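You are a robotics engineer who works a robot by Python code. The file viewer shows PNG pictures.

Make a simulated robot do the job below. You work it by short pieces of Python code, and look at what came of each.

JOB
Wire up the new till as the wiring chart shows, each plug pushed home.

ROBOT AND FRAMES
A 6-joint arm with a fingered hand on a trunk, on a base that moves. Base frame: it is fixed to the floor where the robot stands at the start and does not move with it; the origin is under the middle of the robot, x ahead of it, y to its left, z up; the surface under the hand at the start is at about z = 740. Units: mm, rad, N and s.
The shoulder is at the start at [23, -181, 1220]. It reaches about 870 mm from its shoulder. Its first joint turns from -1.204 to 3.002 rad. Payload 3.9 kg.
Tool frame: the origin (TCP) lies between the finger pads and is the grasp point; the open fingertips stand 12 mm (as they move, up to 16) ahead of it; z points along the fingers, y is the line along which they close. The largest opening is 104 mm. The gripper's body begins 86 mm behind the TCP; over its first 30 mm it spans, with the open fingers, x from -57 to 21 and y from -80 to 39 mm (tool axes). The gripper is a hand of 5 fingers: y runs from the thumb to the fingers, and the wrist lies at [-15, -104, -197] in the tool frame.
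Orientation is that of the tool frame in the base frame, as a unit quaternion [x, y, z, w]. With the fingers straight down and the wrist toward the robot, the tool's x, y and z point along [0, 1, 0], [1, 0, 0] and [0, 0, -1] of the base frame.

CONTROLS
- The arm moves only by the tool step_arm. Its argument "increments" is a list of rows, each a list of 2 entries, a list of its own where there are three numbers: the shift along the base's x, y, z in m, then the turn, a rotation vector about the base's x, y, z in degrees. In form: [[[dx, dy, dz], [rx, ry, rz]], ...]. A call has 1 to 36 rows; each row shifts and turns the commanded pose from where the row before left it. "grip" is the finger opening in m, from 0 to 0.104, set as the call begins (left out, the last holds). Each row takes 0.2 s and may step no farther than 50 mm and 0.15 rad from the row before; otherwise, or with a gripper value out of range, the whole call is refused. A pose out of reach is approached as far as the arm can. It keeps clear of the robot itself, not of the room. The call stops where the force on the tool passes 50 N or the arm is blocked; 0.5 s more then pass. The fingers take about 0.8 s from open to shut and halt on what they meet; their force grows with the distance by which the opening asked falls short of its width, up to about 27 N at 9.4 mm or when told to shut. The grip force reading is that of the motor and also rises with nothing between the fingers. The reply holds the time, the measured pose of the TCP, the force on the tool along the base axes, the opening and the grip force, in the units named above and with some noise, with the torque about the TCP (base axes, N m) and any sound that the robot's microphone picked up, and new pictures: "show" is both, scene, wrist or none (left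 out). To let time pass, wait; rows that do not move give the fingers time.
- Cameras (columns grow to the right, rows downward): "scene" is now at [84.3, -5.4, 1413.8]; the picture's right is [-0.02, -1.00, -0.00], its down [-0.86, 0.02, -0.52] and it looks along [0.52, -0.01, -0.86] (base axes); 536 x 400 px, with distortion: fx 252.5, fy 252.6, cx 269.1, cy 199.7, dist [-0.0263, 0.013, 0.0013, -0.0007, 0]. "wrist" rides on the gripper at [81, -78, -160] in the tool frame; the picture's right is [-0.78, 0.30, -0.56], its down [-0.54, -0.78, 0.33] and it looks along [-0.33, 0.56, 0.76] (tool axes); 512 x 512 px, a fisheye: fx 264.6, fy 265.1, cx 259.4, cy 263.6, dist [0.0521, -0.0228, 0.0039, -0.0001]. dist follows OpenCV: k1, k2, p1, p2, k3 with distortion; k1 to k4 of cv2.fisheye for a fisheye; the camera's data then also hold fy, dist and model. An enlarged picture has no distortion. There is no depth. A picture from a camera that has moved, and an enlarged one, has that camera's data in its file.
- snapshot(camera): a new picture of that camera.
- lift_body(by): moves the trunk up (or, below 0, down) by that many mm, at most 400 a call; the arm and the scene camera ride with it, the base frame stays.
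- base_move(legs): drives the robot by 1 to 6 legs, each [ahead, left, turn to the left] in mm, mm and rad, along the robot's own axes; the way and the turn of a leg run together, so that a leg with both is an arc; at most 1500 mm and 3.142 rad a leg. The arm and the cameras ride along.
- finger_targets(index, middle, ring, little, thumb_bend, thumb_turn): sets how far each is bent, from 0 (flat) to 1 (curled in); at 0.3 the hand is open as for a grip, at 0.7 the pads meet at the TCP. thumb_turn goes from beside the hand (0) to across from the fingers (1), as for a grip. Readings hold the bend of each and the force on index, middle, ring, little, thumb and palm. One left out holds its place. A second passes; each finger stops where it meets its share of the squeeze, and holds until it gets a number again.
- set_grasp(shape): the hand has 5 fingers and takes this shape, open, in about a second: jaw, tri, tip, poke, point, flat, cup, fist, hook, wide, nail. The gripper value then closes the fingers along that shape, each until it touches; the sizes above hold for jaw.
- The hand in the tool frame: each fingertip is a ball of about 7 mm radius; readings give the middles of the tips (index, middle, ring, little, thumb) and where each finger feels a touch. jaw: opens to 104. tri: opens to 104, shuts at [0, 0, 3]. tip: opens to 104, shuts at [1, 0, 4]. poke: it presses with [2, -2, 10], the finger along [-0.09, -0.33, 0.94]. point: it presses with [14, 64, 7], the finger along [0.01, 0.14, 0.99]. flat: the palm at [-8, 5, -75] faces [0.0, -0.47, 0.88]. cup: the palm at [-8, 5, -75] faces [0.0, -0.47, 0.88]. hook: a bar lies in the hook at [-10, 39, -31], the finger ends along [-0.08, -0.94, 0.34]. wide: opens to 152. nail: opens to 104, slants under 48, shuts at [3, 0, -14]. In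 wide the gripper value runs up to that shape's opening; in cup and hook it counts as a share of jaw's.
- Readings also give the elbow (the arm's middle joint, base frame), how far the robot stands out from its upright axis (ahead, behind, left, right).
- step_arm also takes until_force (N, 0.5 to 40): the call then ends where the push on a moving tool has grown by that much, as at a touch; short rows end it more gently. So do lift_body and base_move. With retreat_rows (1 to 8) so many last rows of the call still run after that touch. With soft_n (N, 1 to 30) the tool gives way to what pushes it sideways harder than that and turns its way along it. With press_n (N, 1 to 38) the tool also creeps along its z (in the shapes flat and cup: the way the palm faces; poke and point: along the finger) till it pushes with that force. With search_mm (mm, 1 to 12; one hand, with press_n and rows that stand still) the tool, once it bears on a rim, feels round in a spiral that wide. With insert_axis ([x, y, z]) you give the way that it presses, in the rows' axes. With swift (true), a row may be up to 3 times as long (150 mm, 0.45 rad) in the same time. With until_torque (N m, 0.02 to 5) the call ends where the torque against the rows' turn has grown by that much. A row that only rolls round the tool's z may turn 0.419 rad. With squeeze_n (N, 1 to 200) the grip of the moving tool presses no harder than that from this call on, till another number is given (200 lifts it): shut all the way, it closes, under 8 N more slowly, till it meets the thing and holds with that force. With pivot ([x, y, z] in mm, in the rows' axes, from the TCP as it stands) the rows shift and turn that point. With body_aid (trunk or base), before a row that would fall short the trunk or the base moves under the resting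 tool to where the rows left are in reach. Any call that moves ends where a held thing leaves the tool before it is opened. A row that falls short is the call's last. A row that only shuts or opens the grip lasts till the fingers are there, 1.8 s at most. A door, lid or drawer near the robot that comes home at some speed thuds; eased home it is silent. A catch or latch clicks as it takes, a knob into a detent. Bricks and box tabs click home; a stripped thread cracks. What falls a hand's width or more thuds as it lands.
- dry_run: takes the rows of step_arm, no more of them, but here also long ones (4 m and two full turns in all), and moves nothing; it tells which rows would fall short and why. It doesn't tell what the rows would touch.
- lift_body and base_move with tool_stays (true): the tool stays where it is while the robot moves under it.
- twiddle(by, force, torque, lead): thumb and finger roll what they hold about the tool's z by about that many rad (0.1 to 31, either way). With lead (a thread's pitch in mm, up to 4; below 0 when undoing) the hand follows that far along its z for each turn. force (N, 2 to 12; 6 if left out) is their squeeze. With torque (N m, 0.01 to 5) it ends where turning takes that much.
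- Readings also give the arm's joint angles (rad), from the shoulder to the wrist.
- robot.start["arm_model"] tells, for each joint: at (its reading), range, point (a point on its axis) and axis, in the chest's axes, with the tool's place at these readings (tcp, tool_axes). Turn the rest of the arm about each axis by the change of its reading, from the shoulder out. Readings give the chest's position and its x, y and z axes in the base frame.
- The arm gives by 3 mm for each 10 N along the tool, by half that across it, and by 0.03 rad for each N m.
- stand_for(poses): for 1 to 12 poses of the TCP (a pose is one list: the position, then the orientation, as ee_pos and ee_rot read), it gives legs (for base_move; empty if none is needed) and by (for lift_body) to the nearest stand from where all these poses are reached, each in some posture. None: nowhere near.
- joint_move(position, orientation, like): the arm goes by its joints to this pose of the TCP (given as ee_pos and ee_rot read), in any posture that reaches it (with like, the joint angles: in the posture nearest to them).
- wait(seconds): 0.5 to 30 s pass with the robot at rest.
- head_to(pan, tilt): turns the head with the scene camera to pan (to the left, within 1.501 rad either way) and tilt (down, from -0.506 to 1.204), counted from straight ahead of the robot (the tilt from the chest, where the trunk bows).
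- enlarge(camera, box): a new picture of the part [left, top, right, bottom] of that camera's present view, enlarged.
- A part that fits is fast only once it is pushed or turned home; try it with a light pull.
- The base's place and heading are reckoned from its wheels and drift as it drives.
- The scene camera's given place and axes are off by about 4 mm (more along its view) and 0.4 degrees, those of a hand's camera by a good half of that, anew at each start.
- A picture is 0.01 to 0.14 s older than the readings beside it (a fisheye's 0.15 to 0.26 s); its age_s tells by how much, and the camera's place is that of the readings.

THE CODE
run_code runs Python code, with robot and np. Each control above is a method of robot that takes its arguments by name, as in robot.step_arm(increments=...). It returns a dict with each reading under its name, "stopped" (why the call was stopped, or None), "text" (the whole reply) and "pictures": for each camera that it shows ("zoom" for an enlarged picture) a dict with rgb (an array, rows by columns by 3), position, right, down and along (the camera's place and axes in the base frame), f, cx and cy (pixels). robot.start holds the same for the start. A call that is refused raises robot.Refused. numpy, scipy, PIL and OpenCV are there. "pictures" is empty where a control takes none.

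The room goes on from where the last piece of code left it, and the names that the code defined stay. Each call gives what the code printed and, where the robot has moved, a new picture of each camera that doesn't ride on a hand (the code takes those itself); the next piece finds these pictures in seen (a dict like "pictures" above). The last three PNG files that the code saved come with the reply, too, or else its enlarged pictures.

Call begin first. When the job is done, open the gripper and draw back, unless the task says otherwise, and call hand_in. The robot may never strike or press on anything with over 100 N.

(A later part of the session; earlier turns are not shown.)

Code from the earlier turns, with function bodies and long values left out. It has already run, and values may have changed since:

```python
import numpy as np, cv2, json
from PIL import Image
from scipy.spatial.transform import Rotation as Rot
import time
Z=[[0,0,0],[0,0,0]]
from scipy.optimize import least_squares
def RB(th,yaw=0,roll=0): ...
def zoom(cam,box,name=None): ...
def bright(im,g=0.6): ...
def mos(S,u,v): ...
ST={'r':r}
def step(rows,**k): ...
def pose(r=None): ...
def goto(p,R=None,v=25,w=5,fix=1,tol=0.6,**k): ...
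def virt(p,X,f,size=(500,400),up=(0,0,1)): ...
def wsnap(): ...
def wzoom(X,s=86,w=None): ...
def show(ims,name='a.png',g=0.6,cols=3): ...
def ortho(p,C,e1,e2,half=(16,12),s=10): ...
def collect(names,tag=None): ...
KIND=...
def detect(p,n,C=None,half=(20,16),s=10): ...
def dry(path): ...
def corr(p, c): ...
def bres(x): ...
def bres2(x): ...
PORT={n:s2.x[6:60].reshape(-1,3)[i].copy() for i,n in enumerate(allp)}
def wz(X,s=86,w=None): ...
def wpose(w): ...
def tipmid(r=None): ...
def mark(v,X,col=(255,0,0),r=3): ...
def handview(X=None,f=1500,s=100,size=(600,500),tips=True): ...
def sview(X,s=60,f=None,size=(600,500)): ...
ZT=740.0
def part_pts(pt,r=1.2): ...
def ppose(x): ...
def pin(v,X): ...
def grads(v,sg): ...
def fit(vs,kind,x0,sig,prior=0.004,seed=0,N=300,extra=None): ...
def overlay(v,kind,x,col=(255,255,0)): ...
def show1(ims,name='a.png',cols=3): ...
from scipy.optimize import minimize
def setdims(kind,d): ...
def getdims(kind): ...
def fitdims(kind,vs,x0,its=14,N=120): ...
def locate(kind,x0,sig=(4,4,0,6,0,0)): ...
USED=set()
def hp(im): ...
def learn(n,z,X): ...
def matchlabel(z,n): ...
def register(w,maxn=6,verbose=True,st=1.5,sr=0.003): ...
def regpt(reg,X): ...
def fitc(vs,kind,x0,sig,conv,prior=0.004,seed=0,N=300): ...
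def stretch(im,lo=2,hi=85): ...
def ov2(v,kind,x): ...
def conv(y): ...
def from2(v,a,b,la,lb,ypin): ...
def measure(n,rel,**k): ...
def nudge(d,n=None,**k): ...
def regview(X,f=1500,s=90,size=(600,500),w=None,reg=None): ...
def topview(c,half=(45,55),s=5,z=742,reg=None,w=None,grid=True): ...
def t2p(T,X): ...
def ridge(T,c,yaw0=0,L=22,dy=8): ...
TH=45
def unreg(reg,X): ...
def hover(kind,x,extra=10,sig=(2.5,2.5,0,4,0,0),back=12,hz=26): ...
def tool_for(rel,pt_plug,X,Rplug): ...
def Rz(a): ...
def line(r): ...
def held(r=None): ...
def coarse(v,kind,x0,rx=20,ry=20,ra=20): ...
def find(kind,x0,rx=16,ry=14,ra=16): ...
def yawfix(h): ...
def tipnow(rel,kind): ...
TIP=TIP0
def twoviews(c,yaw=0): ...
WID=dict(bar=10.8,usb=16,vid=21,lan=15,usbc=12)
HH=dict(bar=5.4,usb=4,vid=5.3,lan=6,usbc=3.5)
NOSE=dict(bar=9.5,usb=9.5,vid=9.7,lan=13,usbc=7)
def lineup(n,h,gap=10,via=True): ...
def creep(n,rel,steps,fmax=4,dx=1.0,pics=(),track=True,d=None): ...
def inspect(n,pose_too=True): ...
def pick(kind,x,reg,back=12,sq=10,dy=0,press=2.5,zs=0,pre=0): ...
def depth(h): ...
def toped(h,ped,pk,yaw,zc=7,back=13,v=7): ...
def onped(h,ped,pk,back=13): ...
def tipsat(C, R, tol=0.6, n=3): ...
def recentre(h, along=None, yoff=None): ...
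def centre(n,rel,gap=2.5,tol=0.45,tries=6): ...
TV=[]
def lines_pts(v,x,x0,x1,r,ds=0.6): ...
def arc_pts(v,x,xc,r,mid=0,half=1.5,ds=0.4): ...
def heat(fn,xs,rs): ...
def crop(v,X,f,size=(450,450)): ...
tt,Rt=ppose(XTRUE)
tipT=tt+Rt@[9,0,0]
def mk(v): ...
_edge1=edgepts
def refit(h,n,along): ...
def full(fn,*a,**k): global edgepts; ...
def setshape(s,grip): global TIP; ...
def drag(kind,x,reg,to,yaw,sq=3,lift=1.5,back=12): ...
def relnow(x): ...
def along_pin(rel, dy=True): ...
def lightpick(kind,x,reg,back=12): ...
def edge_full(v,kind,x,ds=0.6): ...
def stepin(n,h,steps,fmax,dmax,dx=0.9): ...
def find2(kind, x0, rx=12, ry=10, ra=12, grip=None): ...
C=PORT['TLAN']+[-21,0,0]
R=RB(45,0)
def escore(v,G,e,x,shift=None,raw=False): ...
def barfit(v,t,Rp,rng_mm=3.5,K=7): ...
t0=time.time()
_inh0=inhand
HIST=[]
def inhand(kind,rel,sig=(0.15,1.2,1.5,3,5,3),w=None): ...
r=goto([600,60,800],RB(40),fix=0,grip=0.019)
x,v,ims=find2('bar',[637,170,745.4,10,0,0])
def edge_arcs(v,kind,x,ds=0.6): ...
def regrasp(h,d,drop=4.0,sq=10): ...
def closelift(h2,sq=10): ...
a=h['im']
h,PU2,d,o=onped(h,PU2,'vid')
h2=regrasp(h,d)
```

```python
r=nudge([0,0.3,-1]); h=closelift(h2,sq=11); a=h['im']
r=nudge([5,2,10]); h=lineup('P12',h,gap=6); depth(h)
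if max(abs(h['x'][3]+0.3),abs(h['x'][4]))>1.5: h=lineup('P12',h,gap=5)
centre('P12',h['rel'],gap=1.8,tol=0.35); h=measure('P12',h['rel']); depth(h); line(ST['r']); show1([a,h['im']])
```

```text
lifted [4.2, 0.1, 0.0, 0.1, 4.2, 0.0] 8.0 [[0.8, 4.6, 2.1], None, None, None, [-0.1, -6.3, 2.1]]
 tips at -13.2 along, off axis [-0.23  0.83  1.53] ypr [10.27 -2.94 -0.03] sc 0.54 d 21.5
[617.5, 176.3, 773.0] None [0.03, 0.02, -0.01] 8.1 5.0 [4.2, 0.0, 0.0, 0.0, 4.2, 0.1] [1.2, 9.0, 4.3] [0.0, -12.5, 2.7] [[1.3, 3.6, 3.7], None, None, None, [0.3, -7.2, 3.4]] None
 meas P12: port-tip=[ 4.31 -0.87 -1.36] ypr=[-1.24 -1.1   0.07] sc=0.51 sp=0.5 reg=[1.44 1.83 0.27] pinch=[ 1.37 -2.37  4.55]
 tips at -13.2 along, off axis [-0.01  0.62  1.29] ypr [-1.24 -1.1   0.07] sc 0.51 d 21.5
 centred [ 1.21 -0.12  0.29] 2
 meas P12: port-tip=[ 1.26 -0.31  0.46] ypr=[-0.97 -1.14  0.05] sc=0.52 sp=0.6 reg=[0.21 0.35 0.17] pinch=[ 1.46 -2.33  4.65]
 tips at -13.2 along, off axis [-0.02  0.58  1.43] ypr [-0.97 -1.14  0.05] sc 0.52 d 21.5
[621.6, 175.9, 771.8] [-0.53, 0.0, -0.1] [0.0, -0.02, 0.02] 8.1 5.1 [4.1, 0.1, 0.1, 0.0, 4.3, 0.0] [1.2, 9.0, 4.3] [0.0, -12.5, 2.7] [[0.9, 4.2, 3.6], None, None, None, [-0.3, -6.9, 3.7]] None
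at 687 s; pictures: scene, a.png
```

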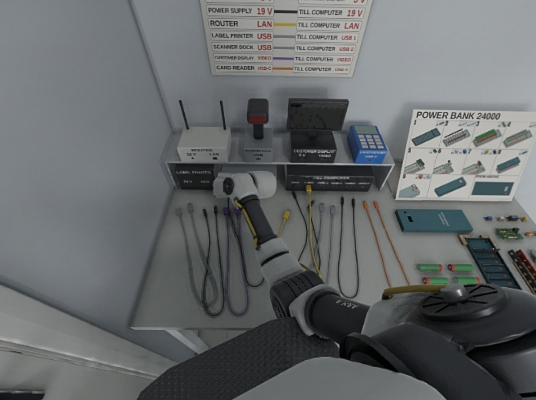

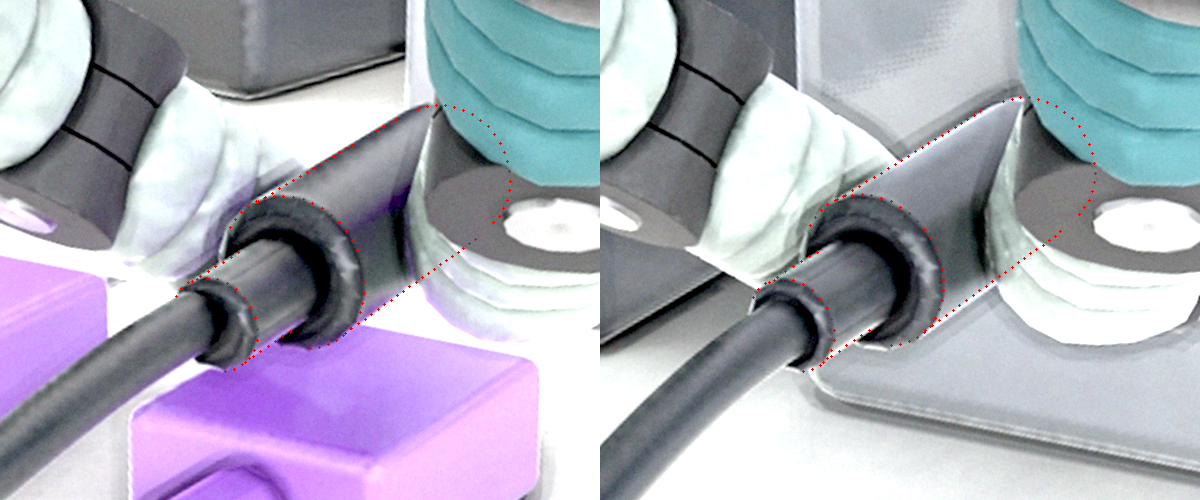

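```python
h,ims=stepin('P12',h,9,1.5,6,dx=0.7); depth(h); show1(ims[-3:])
```

```text
meas P12: port-tip=[1.17 0.22 0.65] ypr=[-2.57 -1.24  0.08] sc=0.49 sp=0.3 reg=[0.23 0.37 0.29] pinch=[ 1.67 -1.78  4.96]
   F [-0.51, 0.21, -0.01] [0.0, -0.04, -0.03] [3.6, 0.1, 0.0, 0.0, 3.7, 0.0] 
 meas P12: port-tip=[-0.05  0.28  0.15] ypr=[-3.68 -2.56  0.27] sc=0.47 sp=0.5 reg=[-0.46  1.    0.59] pinch=[ 1.86 -2.    5.14]
   F [-0.46, -0.26, 0.01] [-0.02, -0.01, -0.03] [3.5, 0.0, 0.0, 0.0, 3.6, 0.0] 
 meas P12: port-tip=[-0.02  0.41  0.11] ypr=[-3.87 -2.72  0.28] sc=0.48 sp=0.6 reg=[-0.48  1.01  0.57] pinch=[ 1.84 -2.05  5.12]
   F [-0.04, -0.4, 0.33] [0.01, -0.01, -0.02] [3.5, 0.0, 0.0, 0.0, 3.6, 0.0] 
 meas P12: port-tip=[-1.41 -0.2  -0.29] ypr=[-3.57 -2.35  0.08] sc=0.51 sp=0.5 reg=[-0.54  1.01 -0.01] pinch=[ 1.76 -1.86  5.05]
   F [-1.1, -0.63, 0.12] [0.04, 0.01, 0.0] [4.7, 0.0, 0.0, 0.0, 5.3, 0.0] 
 meas P12: port-tip=[-2.05  0.1   0.32] ypr=[-3.54 -3.01  0.13] sc=0.49 sp=0.7 reg=[-0.39 -0.31 -0.2 ] pinch=[ 1.85 -1.73  5.18]
   F [-1.54, -0.79, -0.29] [-0.03, 0.03, 0.0] [4.5, 0.0, 0.0, 0.0, 5.1, 0.0] 
 tips at -13.4 along, off axis [-0.15 -0.26  2.54] ypr [-3.54 -3.01  0.13] sc 0.49 d 21.1
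at 694 s; pictures: scene, a.png
```

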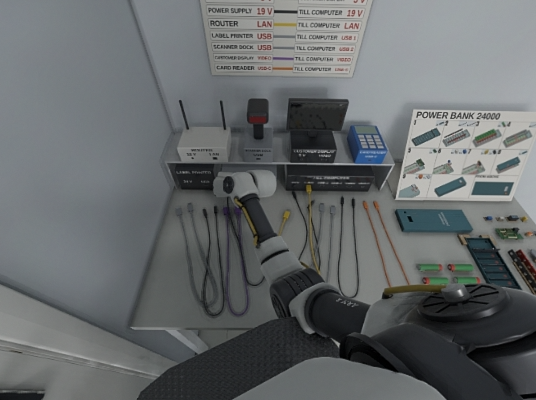

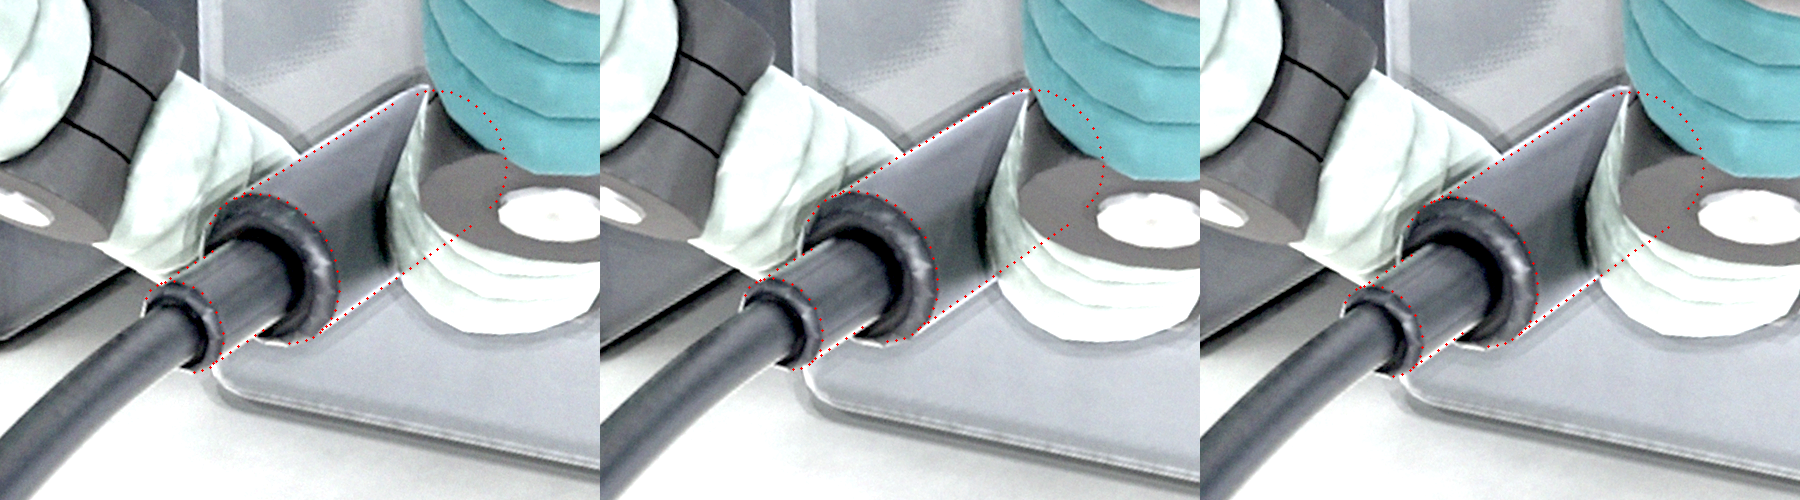

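```python
def steer(n,h,steps,fmax,dx=0.7,gain=0.7,sq=None):
    ims=[]
    for i in range(steps):
        f=np.array(ST['r']['fingertips']); L=NOSE[h['kind']]-(h['rel'][1].T@((f[0]+f[4])/2-h['rel'][0]))[0]-1.5
        e=np.array([0,L*np.radians(h['x'][3]+0.3),-L*np.radians(h['x'][4])])
        k={} if sq is None else dict(grip=0,squeeze_n=sq)
        r=nudge(np.clip(e*gain,-0.8,0.8)+[dx,0,0],**k); snd=[l for l in r['text'].split('\n') if 'heard' in l]
        h=measure(n,h['rel']); r=ST['r']; F=r['mean force']; snd+=[l for l in r['text'].split('\n') if 'heard' in l]
        print('   F',F,r['finger forces'],snd or ''); ims.append(h['im'])
        if -F[0]>fmax or not held() or snd: break
    return h,ims
h,ims=steer('P12',h,1,3,dx=0.2); h,i2=steer('P12',h,5,2.8); depth(h); show1((ims+i2)[-3:])
```

```text
meas P12: port-tip=[-1.89  0.27 -0.53] ypr=[-3.1  -0.66  0.15] sc=0.52 sp=0.3 reg=[ 0.49  0.16 -0.55] pinch=[ 1.45 -1.83  4.68]
   F [-0.94, -0.09, -0.04] [4.3, 0.0, 0.0, 0.0, 4.5, 0.1] 
 meas P12: port-tip=[-2.48 -0.12 -0.34] ypr=[-1.82 -0.31  0.13] sc=0.49 sp=0.3 reg=[0.28 1.1  0.07] pinch=[ 1.58 -1.51  4.87]
   F [-2.11, -0.21, -0.45] [9.8, 0.0, 0.0, 0.0, 10.6, 0.0] 
 meas P12: port-tip=[-2.82 -0.07 -0.3 ] ypr=[-0.87 -2.06  0.06] sc=0.50 sp=0.5 reg=[-0.21 -0.23 -0.08] pinch=[ 1.59 -1.4   4.9 ]
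   F [-2.19, -0.26, -0.21] [10.4, 0.0, 0.0, 0.1, 10.3, 0.0] 
 meas P12: port-tip=[-3.05  0.11  0.3 ] ypr=[-1.83 -1.03  0.06] sc=0.48 sp=0.3 reg=[-0.19 -0.24 -0.06] pinch=[ 1.78 -1.5   5.11]
   F [-3.01, 0.08, -0.04] [10.3, 0.0, 0.0, 0.1, 10.7, 0.1] 
 tips at -13.7 along, off axis [-0.07 -0.44  3.13] ypr [-1.83 -1.03  0.06] sc 0.48 d 21.2
at 699 s; pictures: scene, a.png
```

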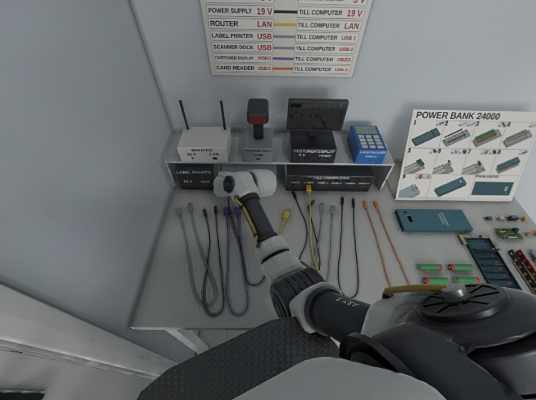

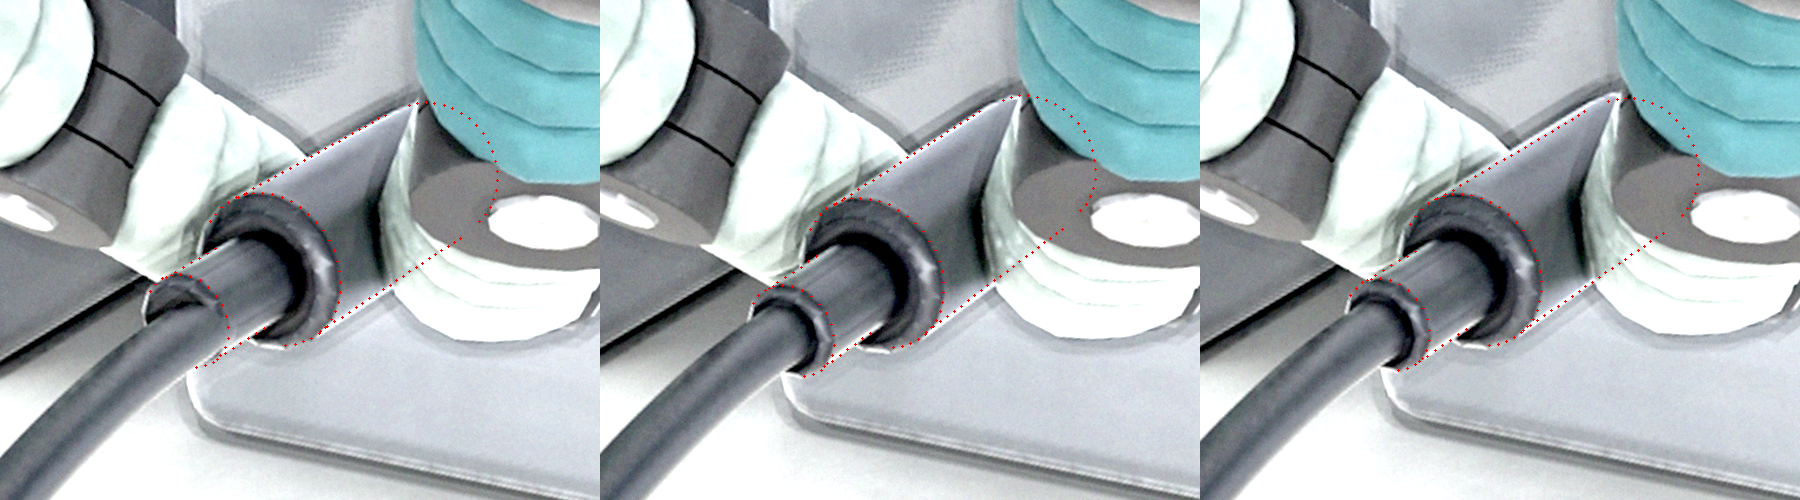

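```python
h,ims=steer('P12',h,6,6,dx=0.8); depth(h); show1(ims[-3:])
```

```text
meas P12: port-tip=[-3.76 -0.15 -0.21] ypr=[-1.31  0.05  0.31] sc=0.53 sp=1.0 reg=[0.79 0.48 0.69] pinch=[ 1.66 -1.33  5.  ]
   F [-4.51, 0.01, -0.7] [10.6, 0.0, 0.0, 0.0, 10.6, 0.0] 
 meas P12: port-tip=[-4.17 -0.44 -0.01] ypr=[-0.69 -0.46  0.31] sc=0.51 sp=0.7 reg=[0.87 0.53 0.49] pinch=[ 1.71 -1.14  5.08]
   F [-5.14, -0.1, -0.62] [10.8, 0.1, 0.0, 0.0, 10.7, 0.1] 
 meas P12: port-tip=[-4.32 -0.41  0.05] ypr=[-0.58 -0.09  0.18] sc=0.51 sp=0.7 reg=[ 1.3   2.57 -0.27] pinch=[ 1.74 -1.1   5.11]
   F [-5.58, 0.14, -0.43] [11.0, 0.1, 0.1, 0.0, 10.7, 0.0] 
 meas P12: port-tip=[-5.16 -0.33 -0.02] ypr=[1.09 0.58 0.14] sc=0.55 sp=0.6 reg=[0.2  0.59 0.17] pinch=[ 1.73 -1.11  5.1 ]
   F [-5.65, 1.07, -0.46] [11.5, 0.1, 0.1, 0.1, 10.5, 0.0] 
 meas P12: port-tip=[-5.57 -0.55  0.09] ypr=[ 1.07 -0.7   0.13] sc=0.54 sp=0.3 reg=[0.16 0.7  0.09] pinch=[ 1.8  -0.99  5.19]
   F [-6.89, 0.87, -0.94] [11.5, 0.0, 0.0, 0.1, 10.7, 0.0] 
 tips at -13.5 along, off axis [-0.03 -0.12  2.97] ypr [ 1.07 -0.7   0.13] sc 0.54 d 19.6
at 704 s; pictures: scene, a.png
```

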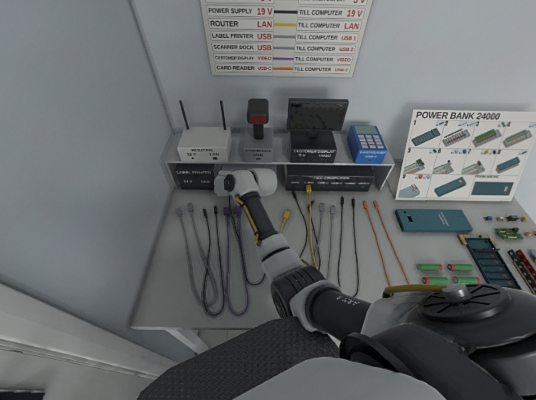

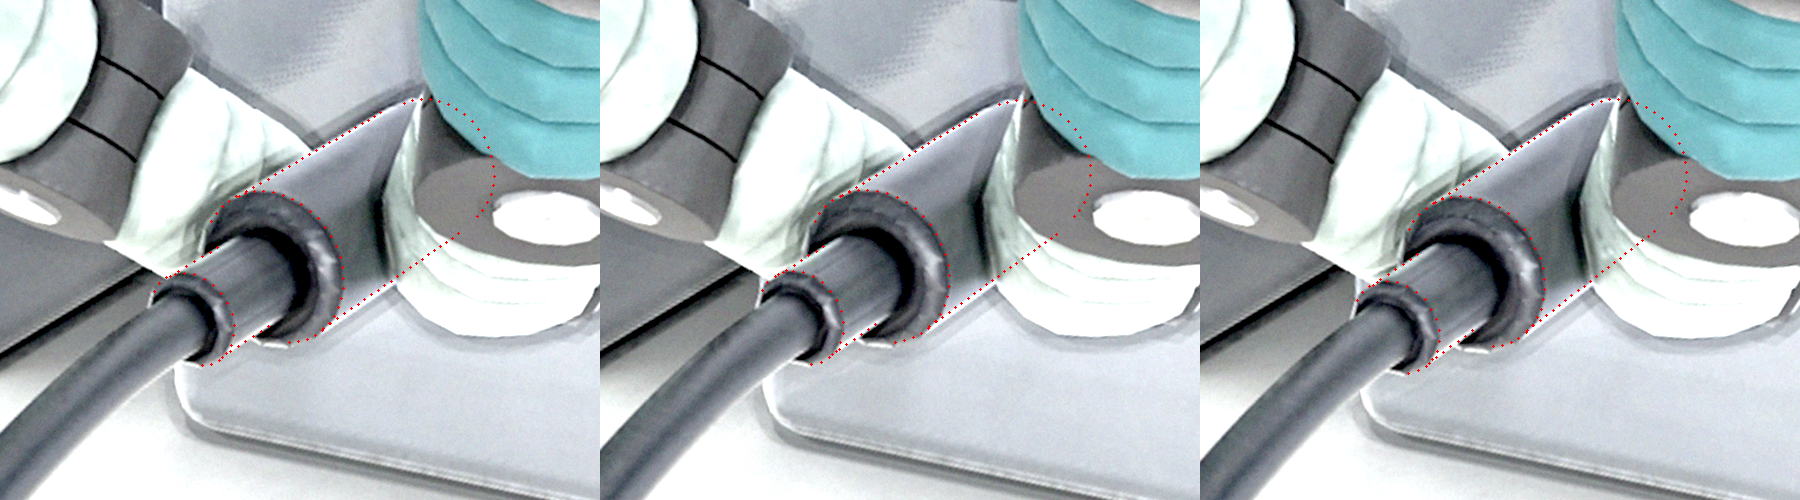

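```python
h,ims=steer('P12',h,6,10,dx=0.9); depth(h); show1(ims[-3:])
```

```text
meas P12: port-tip=[-6.02 -0.28  0.66] ypr=[-0.77  0.53  0.22] sc=0.51 sp=0.3 reg=[-0.17  1.42  0.01] pinch=[ 2.   -1.16  5.4 ]
   F [-7.89, -0.32, -0.58] [11.3, 0.0, 0.1, 0.1, 11.3, 0.0] 
 meas P12: port-tip=[-6.02 -0.54  0.1 ] ypr=[-0.28 -0.25  0.22] sc=0.53 sp=0.9 reg=[-0.16  1.48  0.02] pinch=[ 1.81 -1.06  5.21]
   F [-7.34, 0.25, -0.53] [11.3, 0.1, 0.0, 0.0, 11.2, 0.0] 
 meas P12: port-tip=[-6.52 -0.56  0.13] ypr=[-0.26  1.19  0.18] sc=0.54 sp=0.5 reg=[ 0.42  1.06 -0.62] pinch=[ 1.85 -1.    5.26]
   F [-8.41, 0.23, -0.24] [11.5, 0.0, 0.1, 0.0, 11.2, 0.1] 
 meas P12: port-tip=[-7.39 -0.66  0.73] ypr=[-0.33  0.65  0.15] sc=0.53 sp=0.6 reg=[0.5  0.77 1.5 ] pinch=[ 2.14 -0.75  5.59]
   F [-10.26, -0.27, -0.04] [12.0, 0.0, 0.1, 0.0, 11.7, 0.0] 
 tips at -13.6 along, off axis [ 0.03 -0.32  3.2 ] ypr [-0.33  0.65  0.15] sc 0.53 d 19.5
at 709 s; pictures: scene, a.png
```

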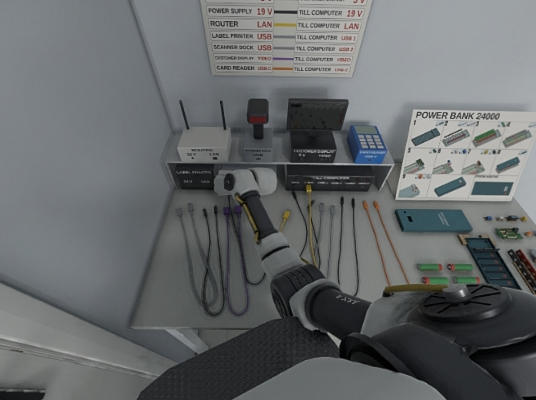

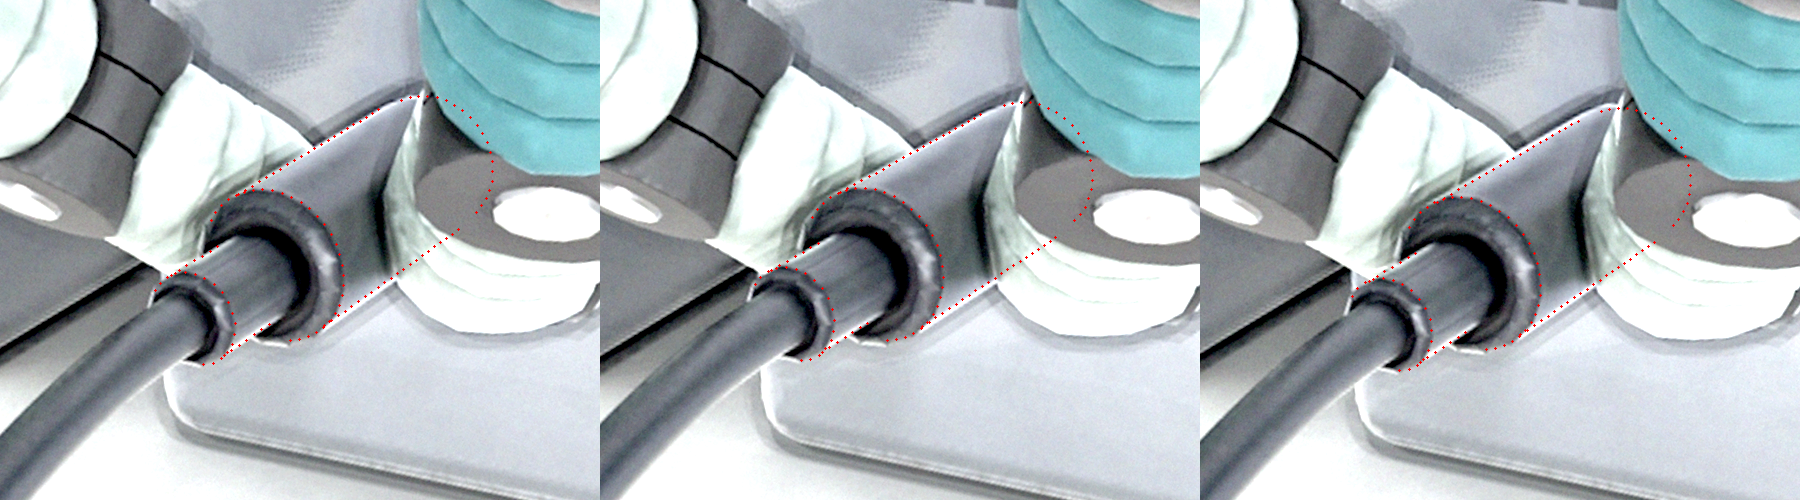

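```python
h,ims=steer('P12',h,2,12,dx=0.9,sq=200); depth(h); print(ST['r']['wrist_torque'])
r=nudge([-4,0,0]); r=step([Z]*3); line(r)
r=step([Z]*3,grip=0.022); r=nudge([-12,0,20])
def inspect(n,x0=1.5):
    ST['r']=robot.wait(seconds=0.5); X=PORT[n]-[14,0,0]; v=regview(X,f=2400,s=64); k=KIND[n]
    res=[fit([v],k,np.r_[PORT[n]-[g,0,0],-0.29,0,0],[1.0,0.12,0.12,0.7,1.0,0.7 if k!='bar' else 0],prior=0.001,N=120) for g in (0,2,4)]
    x,sc=max(res,key=lambda a:a[1]); print(' seated',n,'gap',PORT[n]-x[:3],x[3:],round(sc,2))
    return ov2(v,k,x)
USED.add('P12'); show1([ims[-1],inspect('P12')])
```

```text
meas P12: port-tip=[-8.19 -0.76  0.77] ypr=[ 0.27 -0.4   0.1 ] sc=0.53 sp=0.6 reg=[0.39 0.25 0.66] pinch=[ 2.25 -0.3   5.75]
   F [-10.42, -0.17, -0.18] [25.7, 0.0, 0.0, 0.1, 26.2, 0.0] 
 meas P12: port-tip=[-10.97  -0.73   0.67] ypr=[ 1.01 -0.67  0.18] sc=0.53 sp=0.0 reg=[1.1  0.76 0.14] pinch=[ 2.11 -0.42  5.58]
   F [-8.86, -0.73, 0.02] [25.4, 0.0, 0.0, 0.0, 26.0, 0.1] ['heard: snap']
 tips at -13.6 along, off axis [-0.02 -0.89  2.8 ] ypr [ 1.01 -0.67  0.18] sc 0.53 d 17.2
[0.03, 0.04, -0.01]
[632.2, 172.8, 773.3] [-3.31, -0.64, -1.09] [0.01, 0.02, -0.01] 5.3 27.4 [24.5, 0.0, 0.0, 0.0, 25.3, 0.1] [2.3, 7.3, 3.7] [-1.4, -10.5, 2.7] [[0.7, 5.3, 2.7], None, None, None, [0.4, -6.0, 2.3]] None
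 seated P12 gap [-0.81  0.11 -0.09] [ 0.4  -0.26  0.  ] 0.52
at 717 s; pictures: scene, a.png
```

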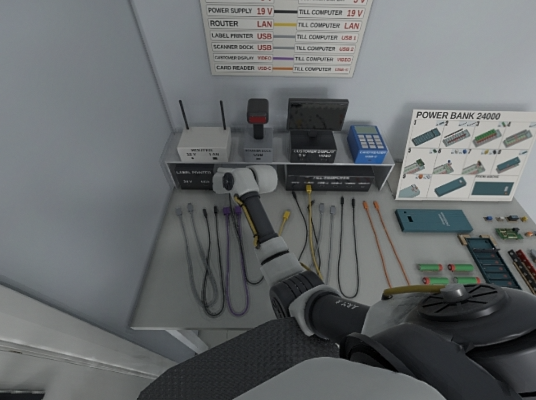

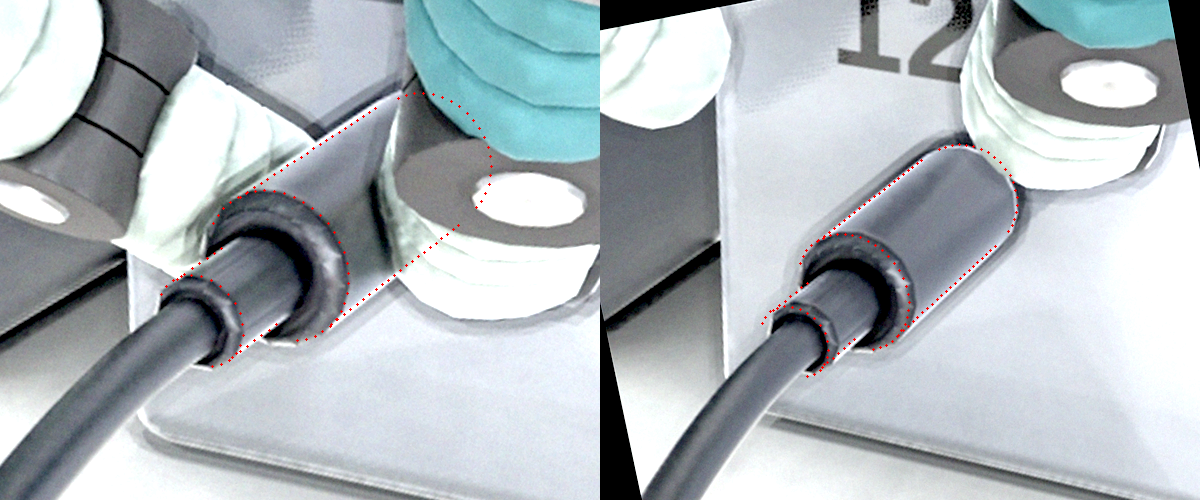

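```python
def survey(box=(165,165,385,330),park=True,name='a.png'):
    if park:
        p=pose()[0]; goto([min(p[0],570),p[1],max(p[2],830)],RB(40),fix=0); goto([560,-300,850],RB(30,-10),fix=0)
    l,t,r_,b=box; m=(l+r_)/2
    zs=[zoom('scene',[l,t,m+4,(t+b)/2+3]),zoom('scene',[m-4,t,r_,(t+b)/2+3]),zoom('scene',[l,(t+b)/2-3,m+4,b]),zoom('scene',[m-4,(t+b)/2-3,r_,b])]
    C=np.array([430,25,744.]); half=(370,230); s=1.7; acc=None
    for z in zs:
        im=ortho(z,C,[0,-1,0],[-1,0,0],half=half,s=s)
        acc=im if acc is None else np.where((cv2.erode((acc.sum(2)>0).astype(np.uint8),np.ones((5,5)))>0)[...,None],acc,im)
    g=bright(acc).copy()
    for x in range(200,661,50): v=int((C[0]+half[1]-x)*s); cv2.line(g,(0,v),(8,v),(255,0,0),1); cv2.putText(g,str(x),(10,v+4),0,0.4,(255,0,0))
    for y in range(-300,391,50): u=int((C[1]+half[0]-y)*s); cv2.line(g,(u,0),(u,8),(255,0,0),1); cv2.putText(g,str(y),(u-12,20),0,0.4,(255,0,0))
    Image.fromarray(g).save(name)
survey()
```

```text
at 722 s; pictures: scene, a.png
```

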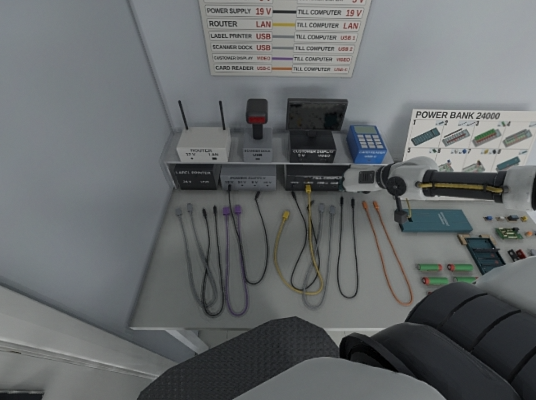

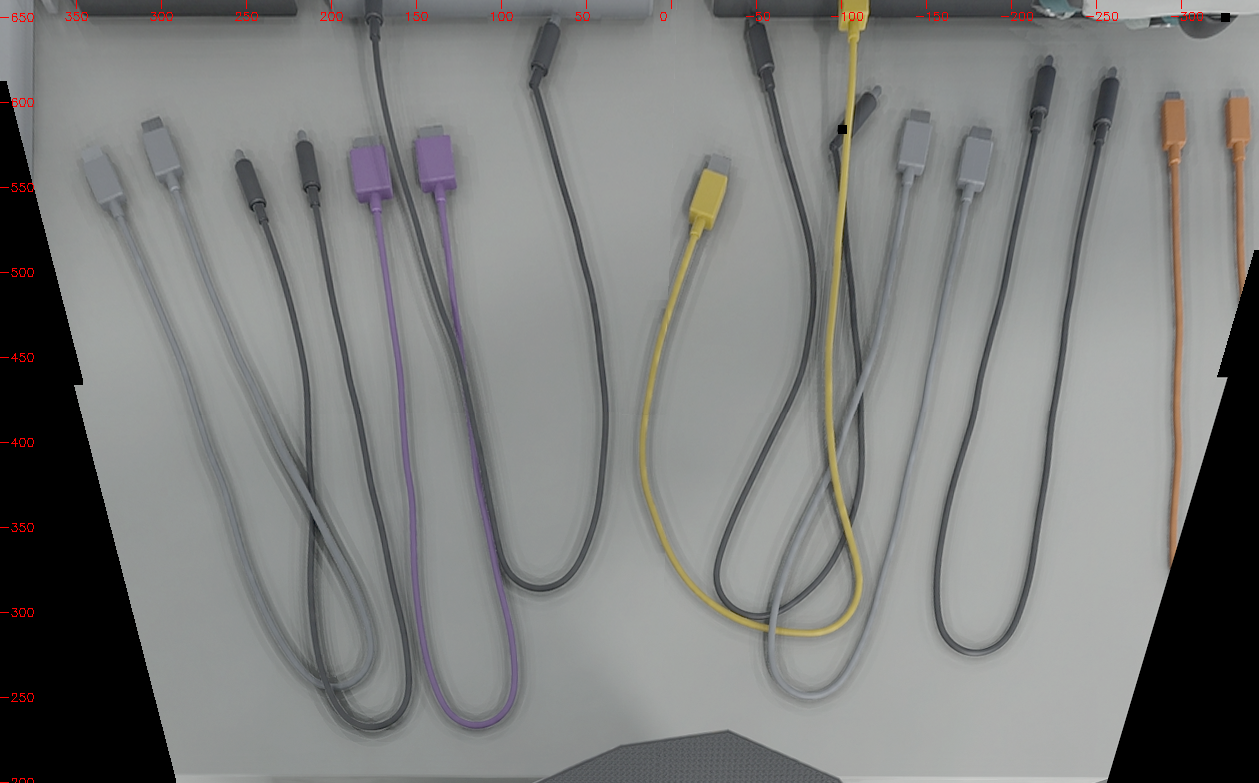

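```python
def transit(P,R,zmin=815,xmax=575,v=20,**k):
    p=pose()[0]; P=np.array(P,float)
    if np.linalg.norm((P-p)[:2])>70:
        goto([min(p[0],xmax),p[1],max(p[2],zmin)],None,fix=0,v=v,**k); goto([min(P[0],xmax),P[1],max(P[2],zmin)],R,fix=0,v=v)
    return goto(P,R,fix=0,v=v,**k)
def find2(kind,x0,rx=10,ry=8,ra=12,extra=8):
    x0=np.array([x0[0],x0[1],ZT+HH[kind],x0[2] if len(x0)==3 else x0[3],0,0],float)
    t,Rp=ppose(x0); C=t+Rp@[-13,0,0]; Ch=C.copy(); Ch[0]=min(Ch[0],600)
    transit(Ch+[0,0,58],RB(28,x0[3]),grip=(WID[kind]+extra)/1000)
    x,v1=full(find,kind,x0,rx,ry,ra)
    t,Rp=ppose(x); C=t+Rp@[-13,0,0]; R=RB(TH,x[3]); goto(C+[-3,0,24]-R@TIP,R,fix=0); ST['r']=robot.wait(seconds=0.5)
    v2=regview(C,f=1900,s=72,size=(500,420)); x,sc=full(fit,[v1,v2],kind,x,[1.2,1,0.5,2,0,0],prior=0.002); print(' find2',x,round(sc,2))
    return x,v2,[full(ov2,v2,kind,x)]
def moveflat(kind,x,reg,to,yaw,lift=6):
    rel=pick(kind,x,reg,back=13,sq=8,pre=0.7); r=step([[[0,0,lift/2000],[0,0,0]]]*2+[Z]); p0,R0=pose()
    R=Rz(yaw-x[3])@R0; P=np.r_[to[:2],0]-R@rel[0]; P[2]=p0[2]
    r=goto(P,R,v=10,w=4,fix=0); print(' moved, held',held())
    r=step([[[0,0,-0.001],[0,0,0]]]*(lift+3),until_force=2)
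    r=step([Z]*3,grip=(WID[kind]+9)/1000); r=nudge([0,0,25]); return np.array([to[0],to[1],ZT+HH[kind],yaw,0,0])
x,v,i1=find2('lan',[549,-28,-17])
YE=moveflat('lan',x,v['reg'],(593,-18),8)
YE,v=find('lan',YE,4,4,8); i1=[ov2(v,'lan',YE)]
x,v,i2=find2('bar',[637,-54,14]); show1(i1+i2)
```

```text
find [549.43 -25.4  746.   -19.5   -0.     0.  ] 0.6 [1.97 0.68 0.32]
 find2 [548.97 -25.37 746.07 -19.95   0.    -0.  ] 0.62
 down [532.2, -21.2, 751.3] [0.0, 0.0, 0.0, 0.0, 0.1, 0.0] [532.2, -21.4, 751.1] [-0.3, -0.01, 1.06]
 shut [532.1, -21.3, 751.3] 10.5 3.7 [6.7, 0.0, 0.0, 0.0, 4.4, 0.0] [0.28, 0.36, 1.83] [1.5, 11.7, 3.8] [0.1, -14.0, 3.0] d 25.7 None
 moved, held True
 find [591.77 -21.4  746.    -2.26   0.     0.  ] 0.61 [ 0.24 -0.32  0.35]
 find [638.41 -49.48 745.4   19.74   0.    -0.  ] 0.54 [ 1.39 -0.12  0.39]
 find2 [638.7  -49.18 745.02  19.86   0.    -0.  ] 0.54
at 746 s; pictures: scene, a.png
```

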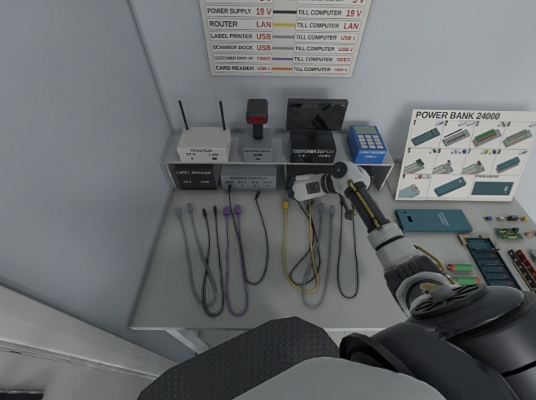

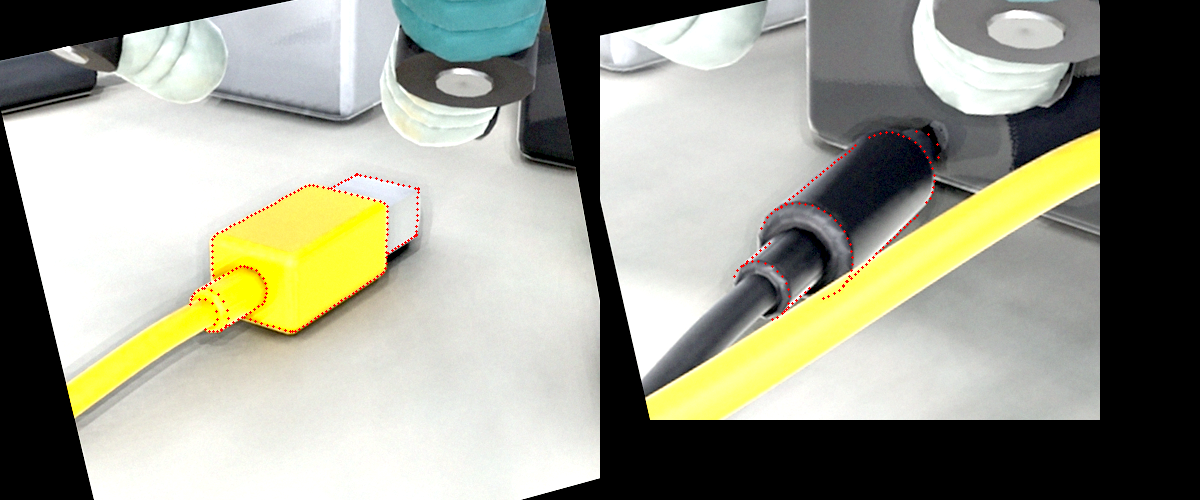

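```python
def pick(kind,x,reg,back=12,sq=10,dy=0,press=2.5,zs=0,pre=0,yaw=None):
    t,Rp=ppose(x); C=unreg(reg,t+Rp@[-back,dy,0]); R=RB(TH,x[3] if yaw is None else yaw); C[2]=ZT+8.8+zs
    r=goto(C+[0,0,5]-R@TIP,R,tol=1.2)
    r=step([[[0,0,-0.001],[0,0,0]]]*12,until_force=press); s=f" down z {r['ee_pos'][2]}"
    r=step([[[0,0,-pre/1000],[0,0,0]],Z,Z,Z]); s+=f" F {r['mean force']}"
    r=step([Z]*4,grip=0.0,squeeze_n=sq)
    print(s,'shut z',r['ee_pos'][2],r['finger_gap'],r['finger forces'],r.get('mean force'),r['stopped'] or '')
    p0,R0=pose(); return (R0.T@(unreg(reg,t)-p0),R0.T@Rp)
def lightpick(kind,x,reg,back=12,yaw=None,sq=3,pre=1.0):
    pick(kind,x,reg,back=back,sq=sq,pre=pre,yaw=yaw)
    rel=along_pin(relnow(x))
    r=step([[[-0.0005,0,0.003],[0,0,0]]]*2+[Z]*2)
    assert held(),'not held'
    h=inhand(kind,rel); depth(h); return h
h=lightpick('bar',x,v['reg'],back=13,yaw=14); a=h['im']
toped(h,YE,'lan',18,zc=4); assert held()
h,YE,d,o=onped(h,YE,'lan'); show1([a,o,h['im']])
```

```text
down z 750.9 F [0.0, -0.69, 1.39] shut z 752.3 4.3 [5.3, 0.0, 0.1, 0.0, 3.2, 0.0] [-0.78, 0.57, 2.57] 
 tips at -12.5 along, off axis [-0.21  0.32  5.54] ypr [19.7  -0.98 -0.02] sc 0.49 d 21.4
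STOP stopped in row 3: the held thing left the tool; the commanded pose is now the measured one
 held False [611.4, -48.7, 769.7]
Traceback (most recent call last):
  File "code105", line 17, in <module>
    toped(h,YE,'lan',18,zc=4); assert held()
                                      ~~~~^^
AssertionError
at 755 s; pictures: scene, 2388_zoom.png, 2389_zoom.png, 2392_zoom.png
```

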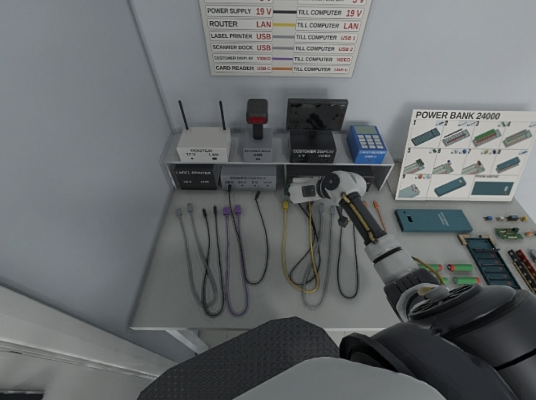

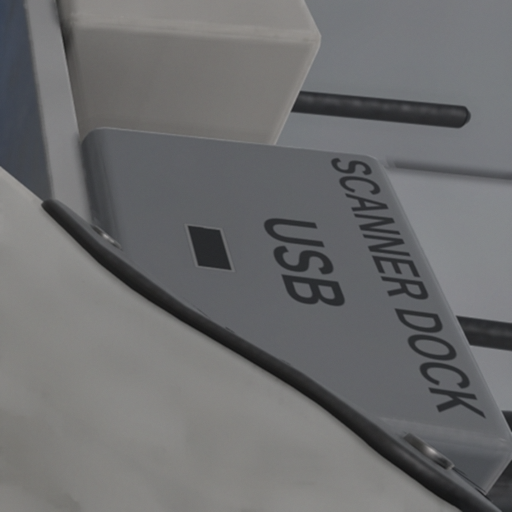

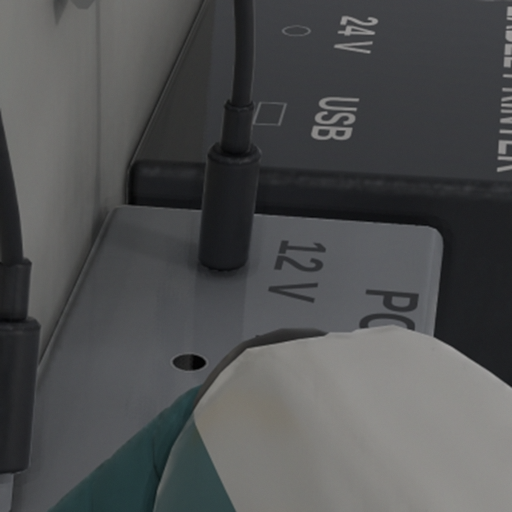

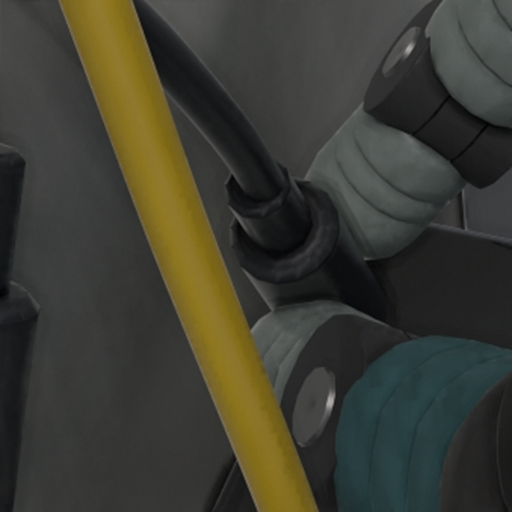

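```python
_zoom0=zoom
def zoom(cam,box,name=None):
    Image.new('RGB',(8,8)).save('a.png'); return _zoom0(cam,box,name)
TH=50; ROLL=4
def pick(kind,x,reg,back=12,sq=10,dy=0,press=2.5,zs=0,pre=0,yaw=None):
    t,Rp=ppose(x); C=unreg(reg,t+Rp@[-back,dy,0]); R=RB(TH,x[3] if yaw is None else yaw,ROLL); C[2]=ZT+8.8+zs
    r=goto(C+[0,0,5]-R@TIP,R,tol=1.2)
    r=step([[[0,0,-0.001],[0,0,0]]]*12,until_force=press); s=f" down z {r['ee_pos'][2]}"
    r=step([[[0,0,-pre/1000],[0,0,0]],Z,Z,Z]); s+=f" F {r['mean force']}"
    r=step([Z]*4,grip=0.0,squeeze_n=sq)
    print(s,'shut z',r['ee_pos'][2],r['finger_gap'],r['finger forces'],r.get('mean force'),r['stopped'] or '')
    p0,R0=pose(); return (R0.T@(unreg(reg,t)-p0),R0.T@Rp)
r=nudge([-10,0,15],grip=0.019)
x,v,i2=find2('bar',[628,-47,18],extra=7)
h=lightpick('bar',x,v['reg'],back=13,yaw=min(x[3],15),pre=2.0); show1(i2+[h['im']]); line(ST['r'])
```

```text
find [634.61 -45.58 745.4   24.65   0.    -0.  ] 0.61 [0.34 0.62 1.76]
 find2 [634.66 -45.38 745.26  24.79   0.     0.  ] 0.5
 down z 751.2 F [-0.37, 0.4, 3.47] shut z 749.3 0.9 [5.7, 0.1, 0.1, 0.0, 5.0, 0.1] [-0.28, -0.28, 2.94] 
 tips at -10.1 along, off axis [-0.43  0.25  3.87] ypr [22.67 -4.37 -0.03] sc 0.33 d 21.2
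[620.5, -51.1, 755.4] [0.28, -0.06, 0.1] [0.0, -0.01, -0.03] 0.9 3.3 [4.5, 0.0, 0.1, 0.1, 4.5, 0.0] [0.8, 9.3, 4.7] [-1.4, -11.9, 3.2] [[0.9, 4.1, 5.4], None, None, None, [1.4, -7.4, 4.7]] None
at 768 s; pictures: scene, a.png
```

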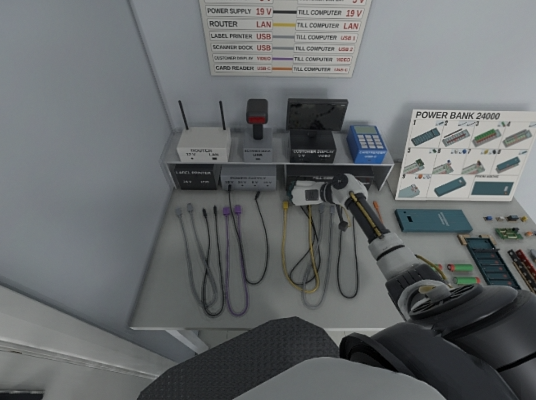

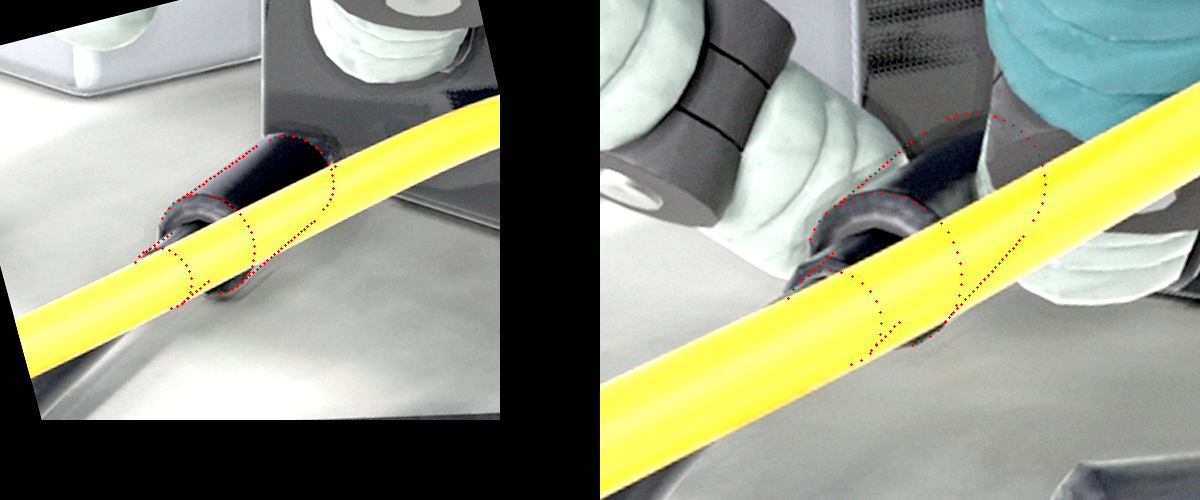

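```python
def level(h,yaw):
    t,Rr=h['rel']; c=t+Rr@[-13,0,0]; R2=h['R0'].T@Rz(yaw); h=dict(h); h['rel']=(c+R2@[13,0,0],R2); h['x']=np.r_[h['x'][:3],yaw,0,0]; return h
h=level(h,19)
toped(h,YE,'lan',22,zc=4,v=5); assert held()
h,YE,d,o=onped(h,YE,'lan'); show1([o,h['im']])
```

```text
held True [577.7, -20.6, 766.0]
 tips at -10.3 along, off axis [-0.55  0.98  4.73] ypr [23.73 -1.32 -0.23] sc 0.58 d 21.2
 ped [588.98 -21.71 746.    -5.4   -0.     0.  ] 0.44 to go [-3.57  2.99 -3.06]
at 772 s; pictures: scene, a.png
```

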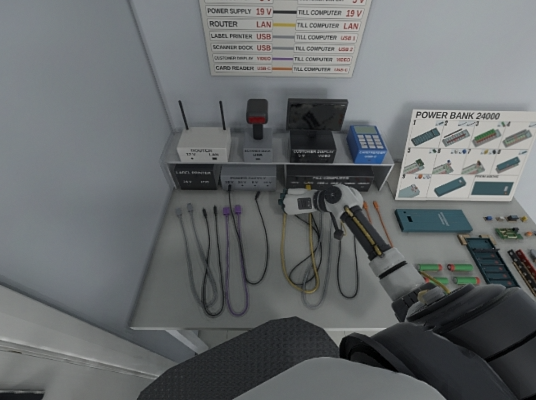

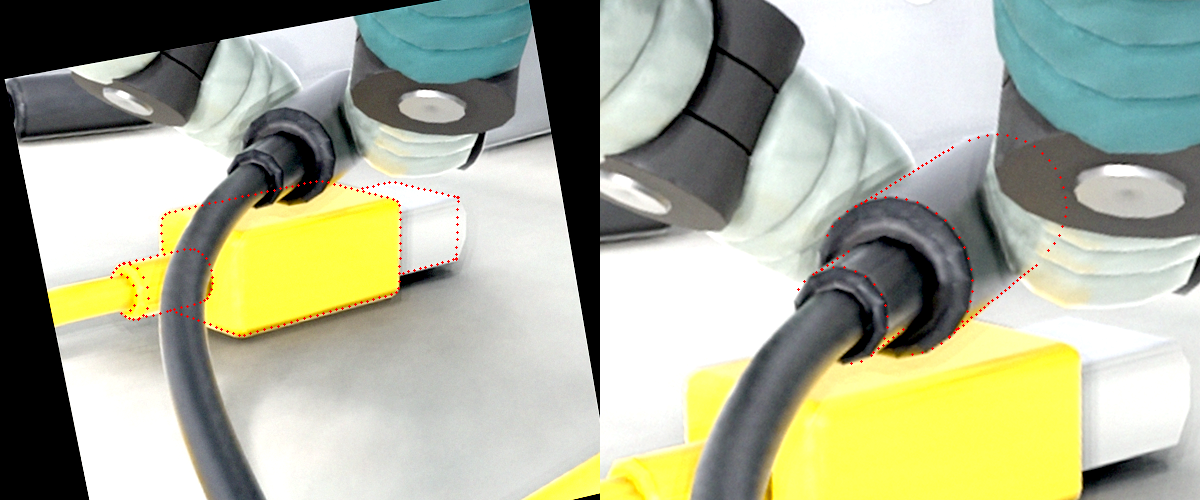

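```python
def offax(h):
    f=np.array(ST['r']['fingertips']); m=(f[0]+f[4])/2; d=h['rel'][1].T@(m-h['rel'][0]); return (h['R0']@(m-h['rel'][0]-h['rel'][1][:,0]*d[0]))[2]
def pressup(h,d,target=2.2,fmax=9):
    kind=h['kind']; r=nudge(d+[0,0,-0.5]); ims=[]
    for i in range(9):
        r=step([[[0,0,-0.001],[0,0,0]],Z,Z,Z]); F=r['mean force']
        if F[2]<2.5 and i<3: continue
        h=inhand(kind,h['rel'],sig=(0.15,1.2,1.5,3,3,3)); o=offax(h); print(f"  press F {F} ff {r['finger forces'][0]},{r['finger forces'][4]} off {o:.1f} ypr {h['x'][3:]} sc {h['sc']:.2f}"); ims.append(h['im'])
        if o<target or F[2]>fmax: break
    return h,ims
h,ims=pressup(h,d*[0.7,0.7,1]); show1(ims[-3:])
```

```text
press F [0.2, -0.87, 2.54] ff 4.7,5.3 off 4.1 ypr [24.92 -0.3  -0.41] sc 0.56
  press F [0.21, -0.46, 2.74] ff 4.3,5.4 off 6.6 ypr [42.1   9.24 -0.49] sc 0.61
  press F [0.34, -1.1, 4.89] ff 4.5,6.2 off 6.4 ypr [42.17  9.16 -0.56] sc 0.63
  press F [-0.58, -1.49, 6.49] ff 5.2,7.1 off 5.6 ypr [42.18  8.97 -0.44] sc 0.64
  press F [-0.17, -1.96, 6.88] ff 5.0,7.2 off 5.6 ypr [42.12  8.93 -0.5 ] sc 0.62
  press F [0.21, -1.05, 8.24] ff 5.5,7.2 off 5.2 ypr [42.23  8.63 -0.53] sc 0.64
  press F [-0.23, -1.1, 6.15] ff 4.8,6.9 off 2.9 ypr [41.69  8.54 -0.55] sc 0.64
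  press F [-0.1, -1.5, 5.91] ff 4.6,7.2 off 2.2 ypr [41.82  8.28 -0.49] sc 0.65
  press F [-1.07, -1.66, 6.92] ff 4.2,9.1 off 1.5 ypr [41.59  8.01 -0.64] sc 0.66
at 781 s; pictures: scene, a.png
```

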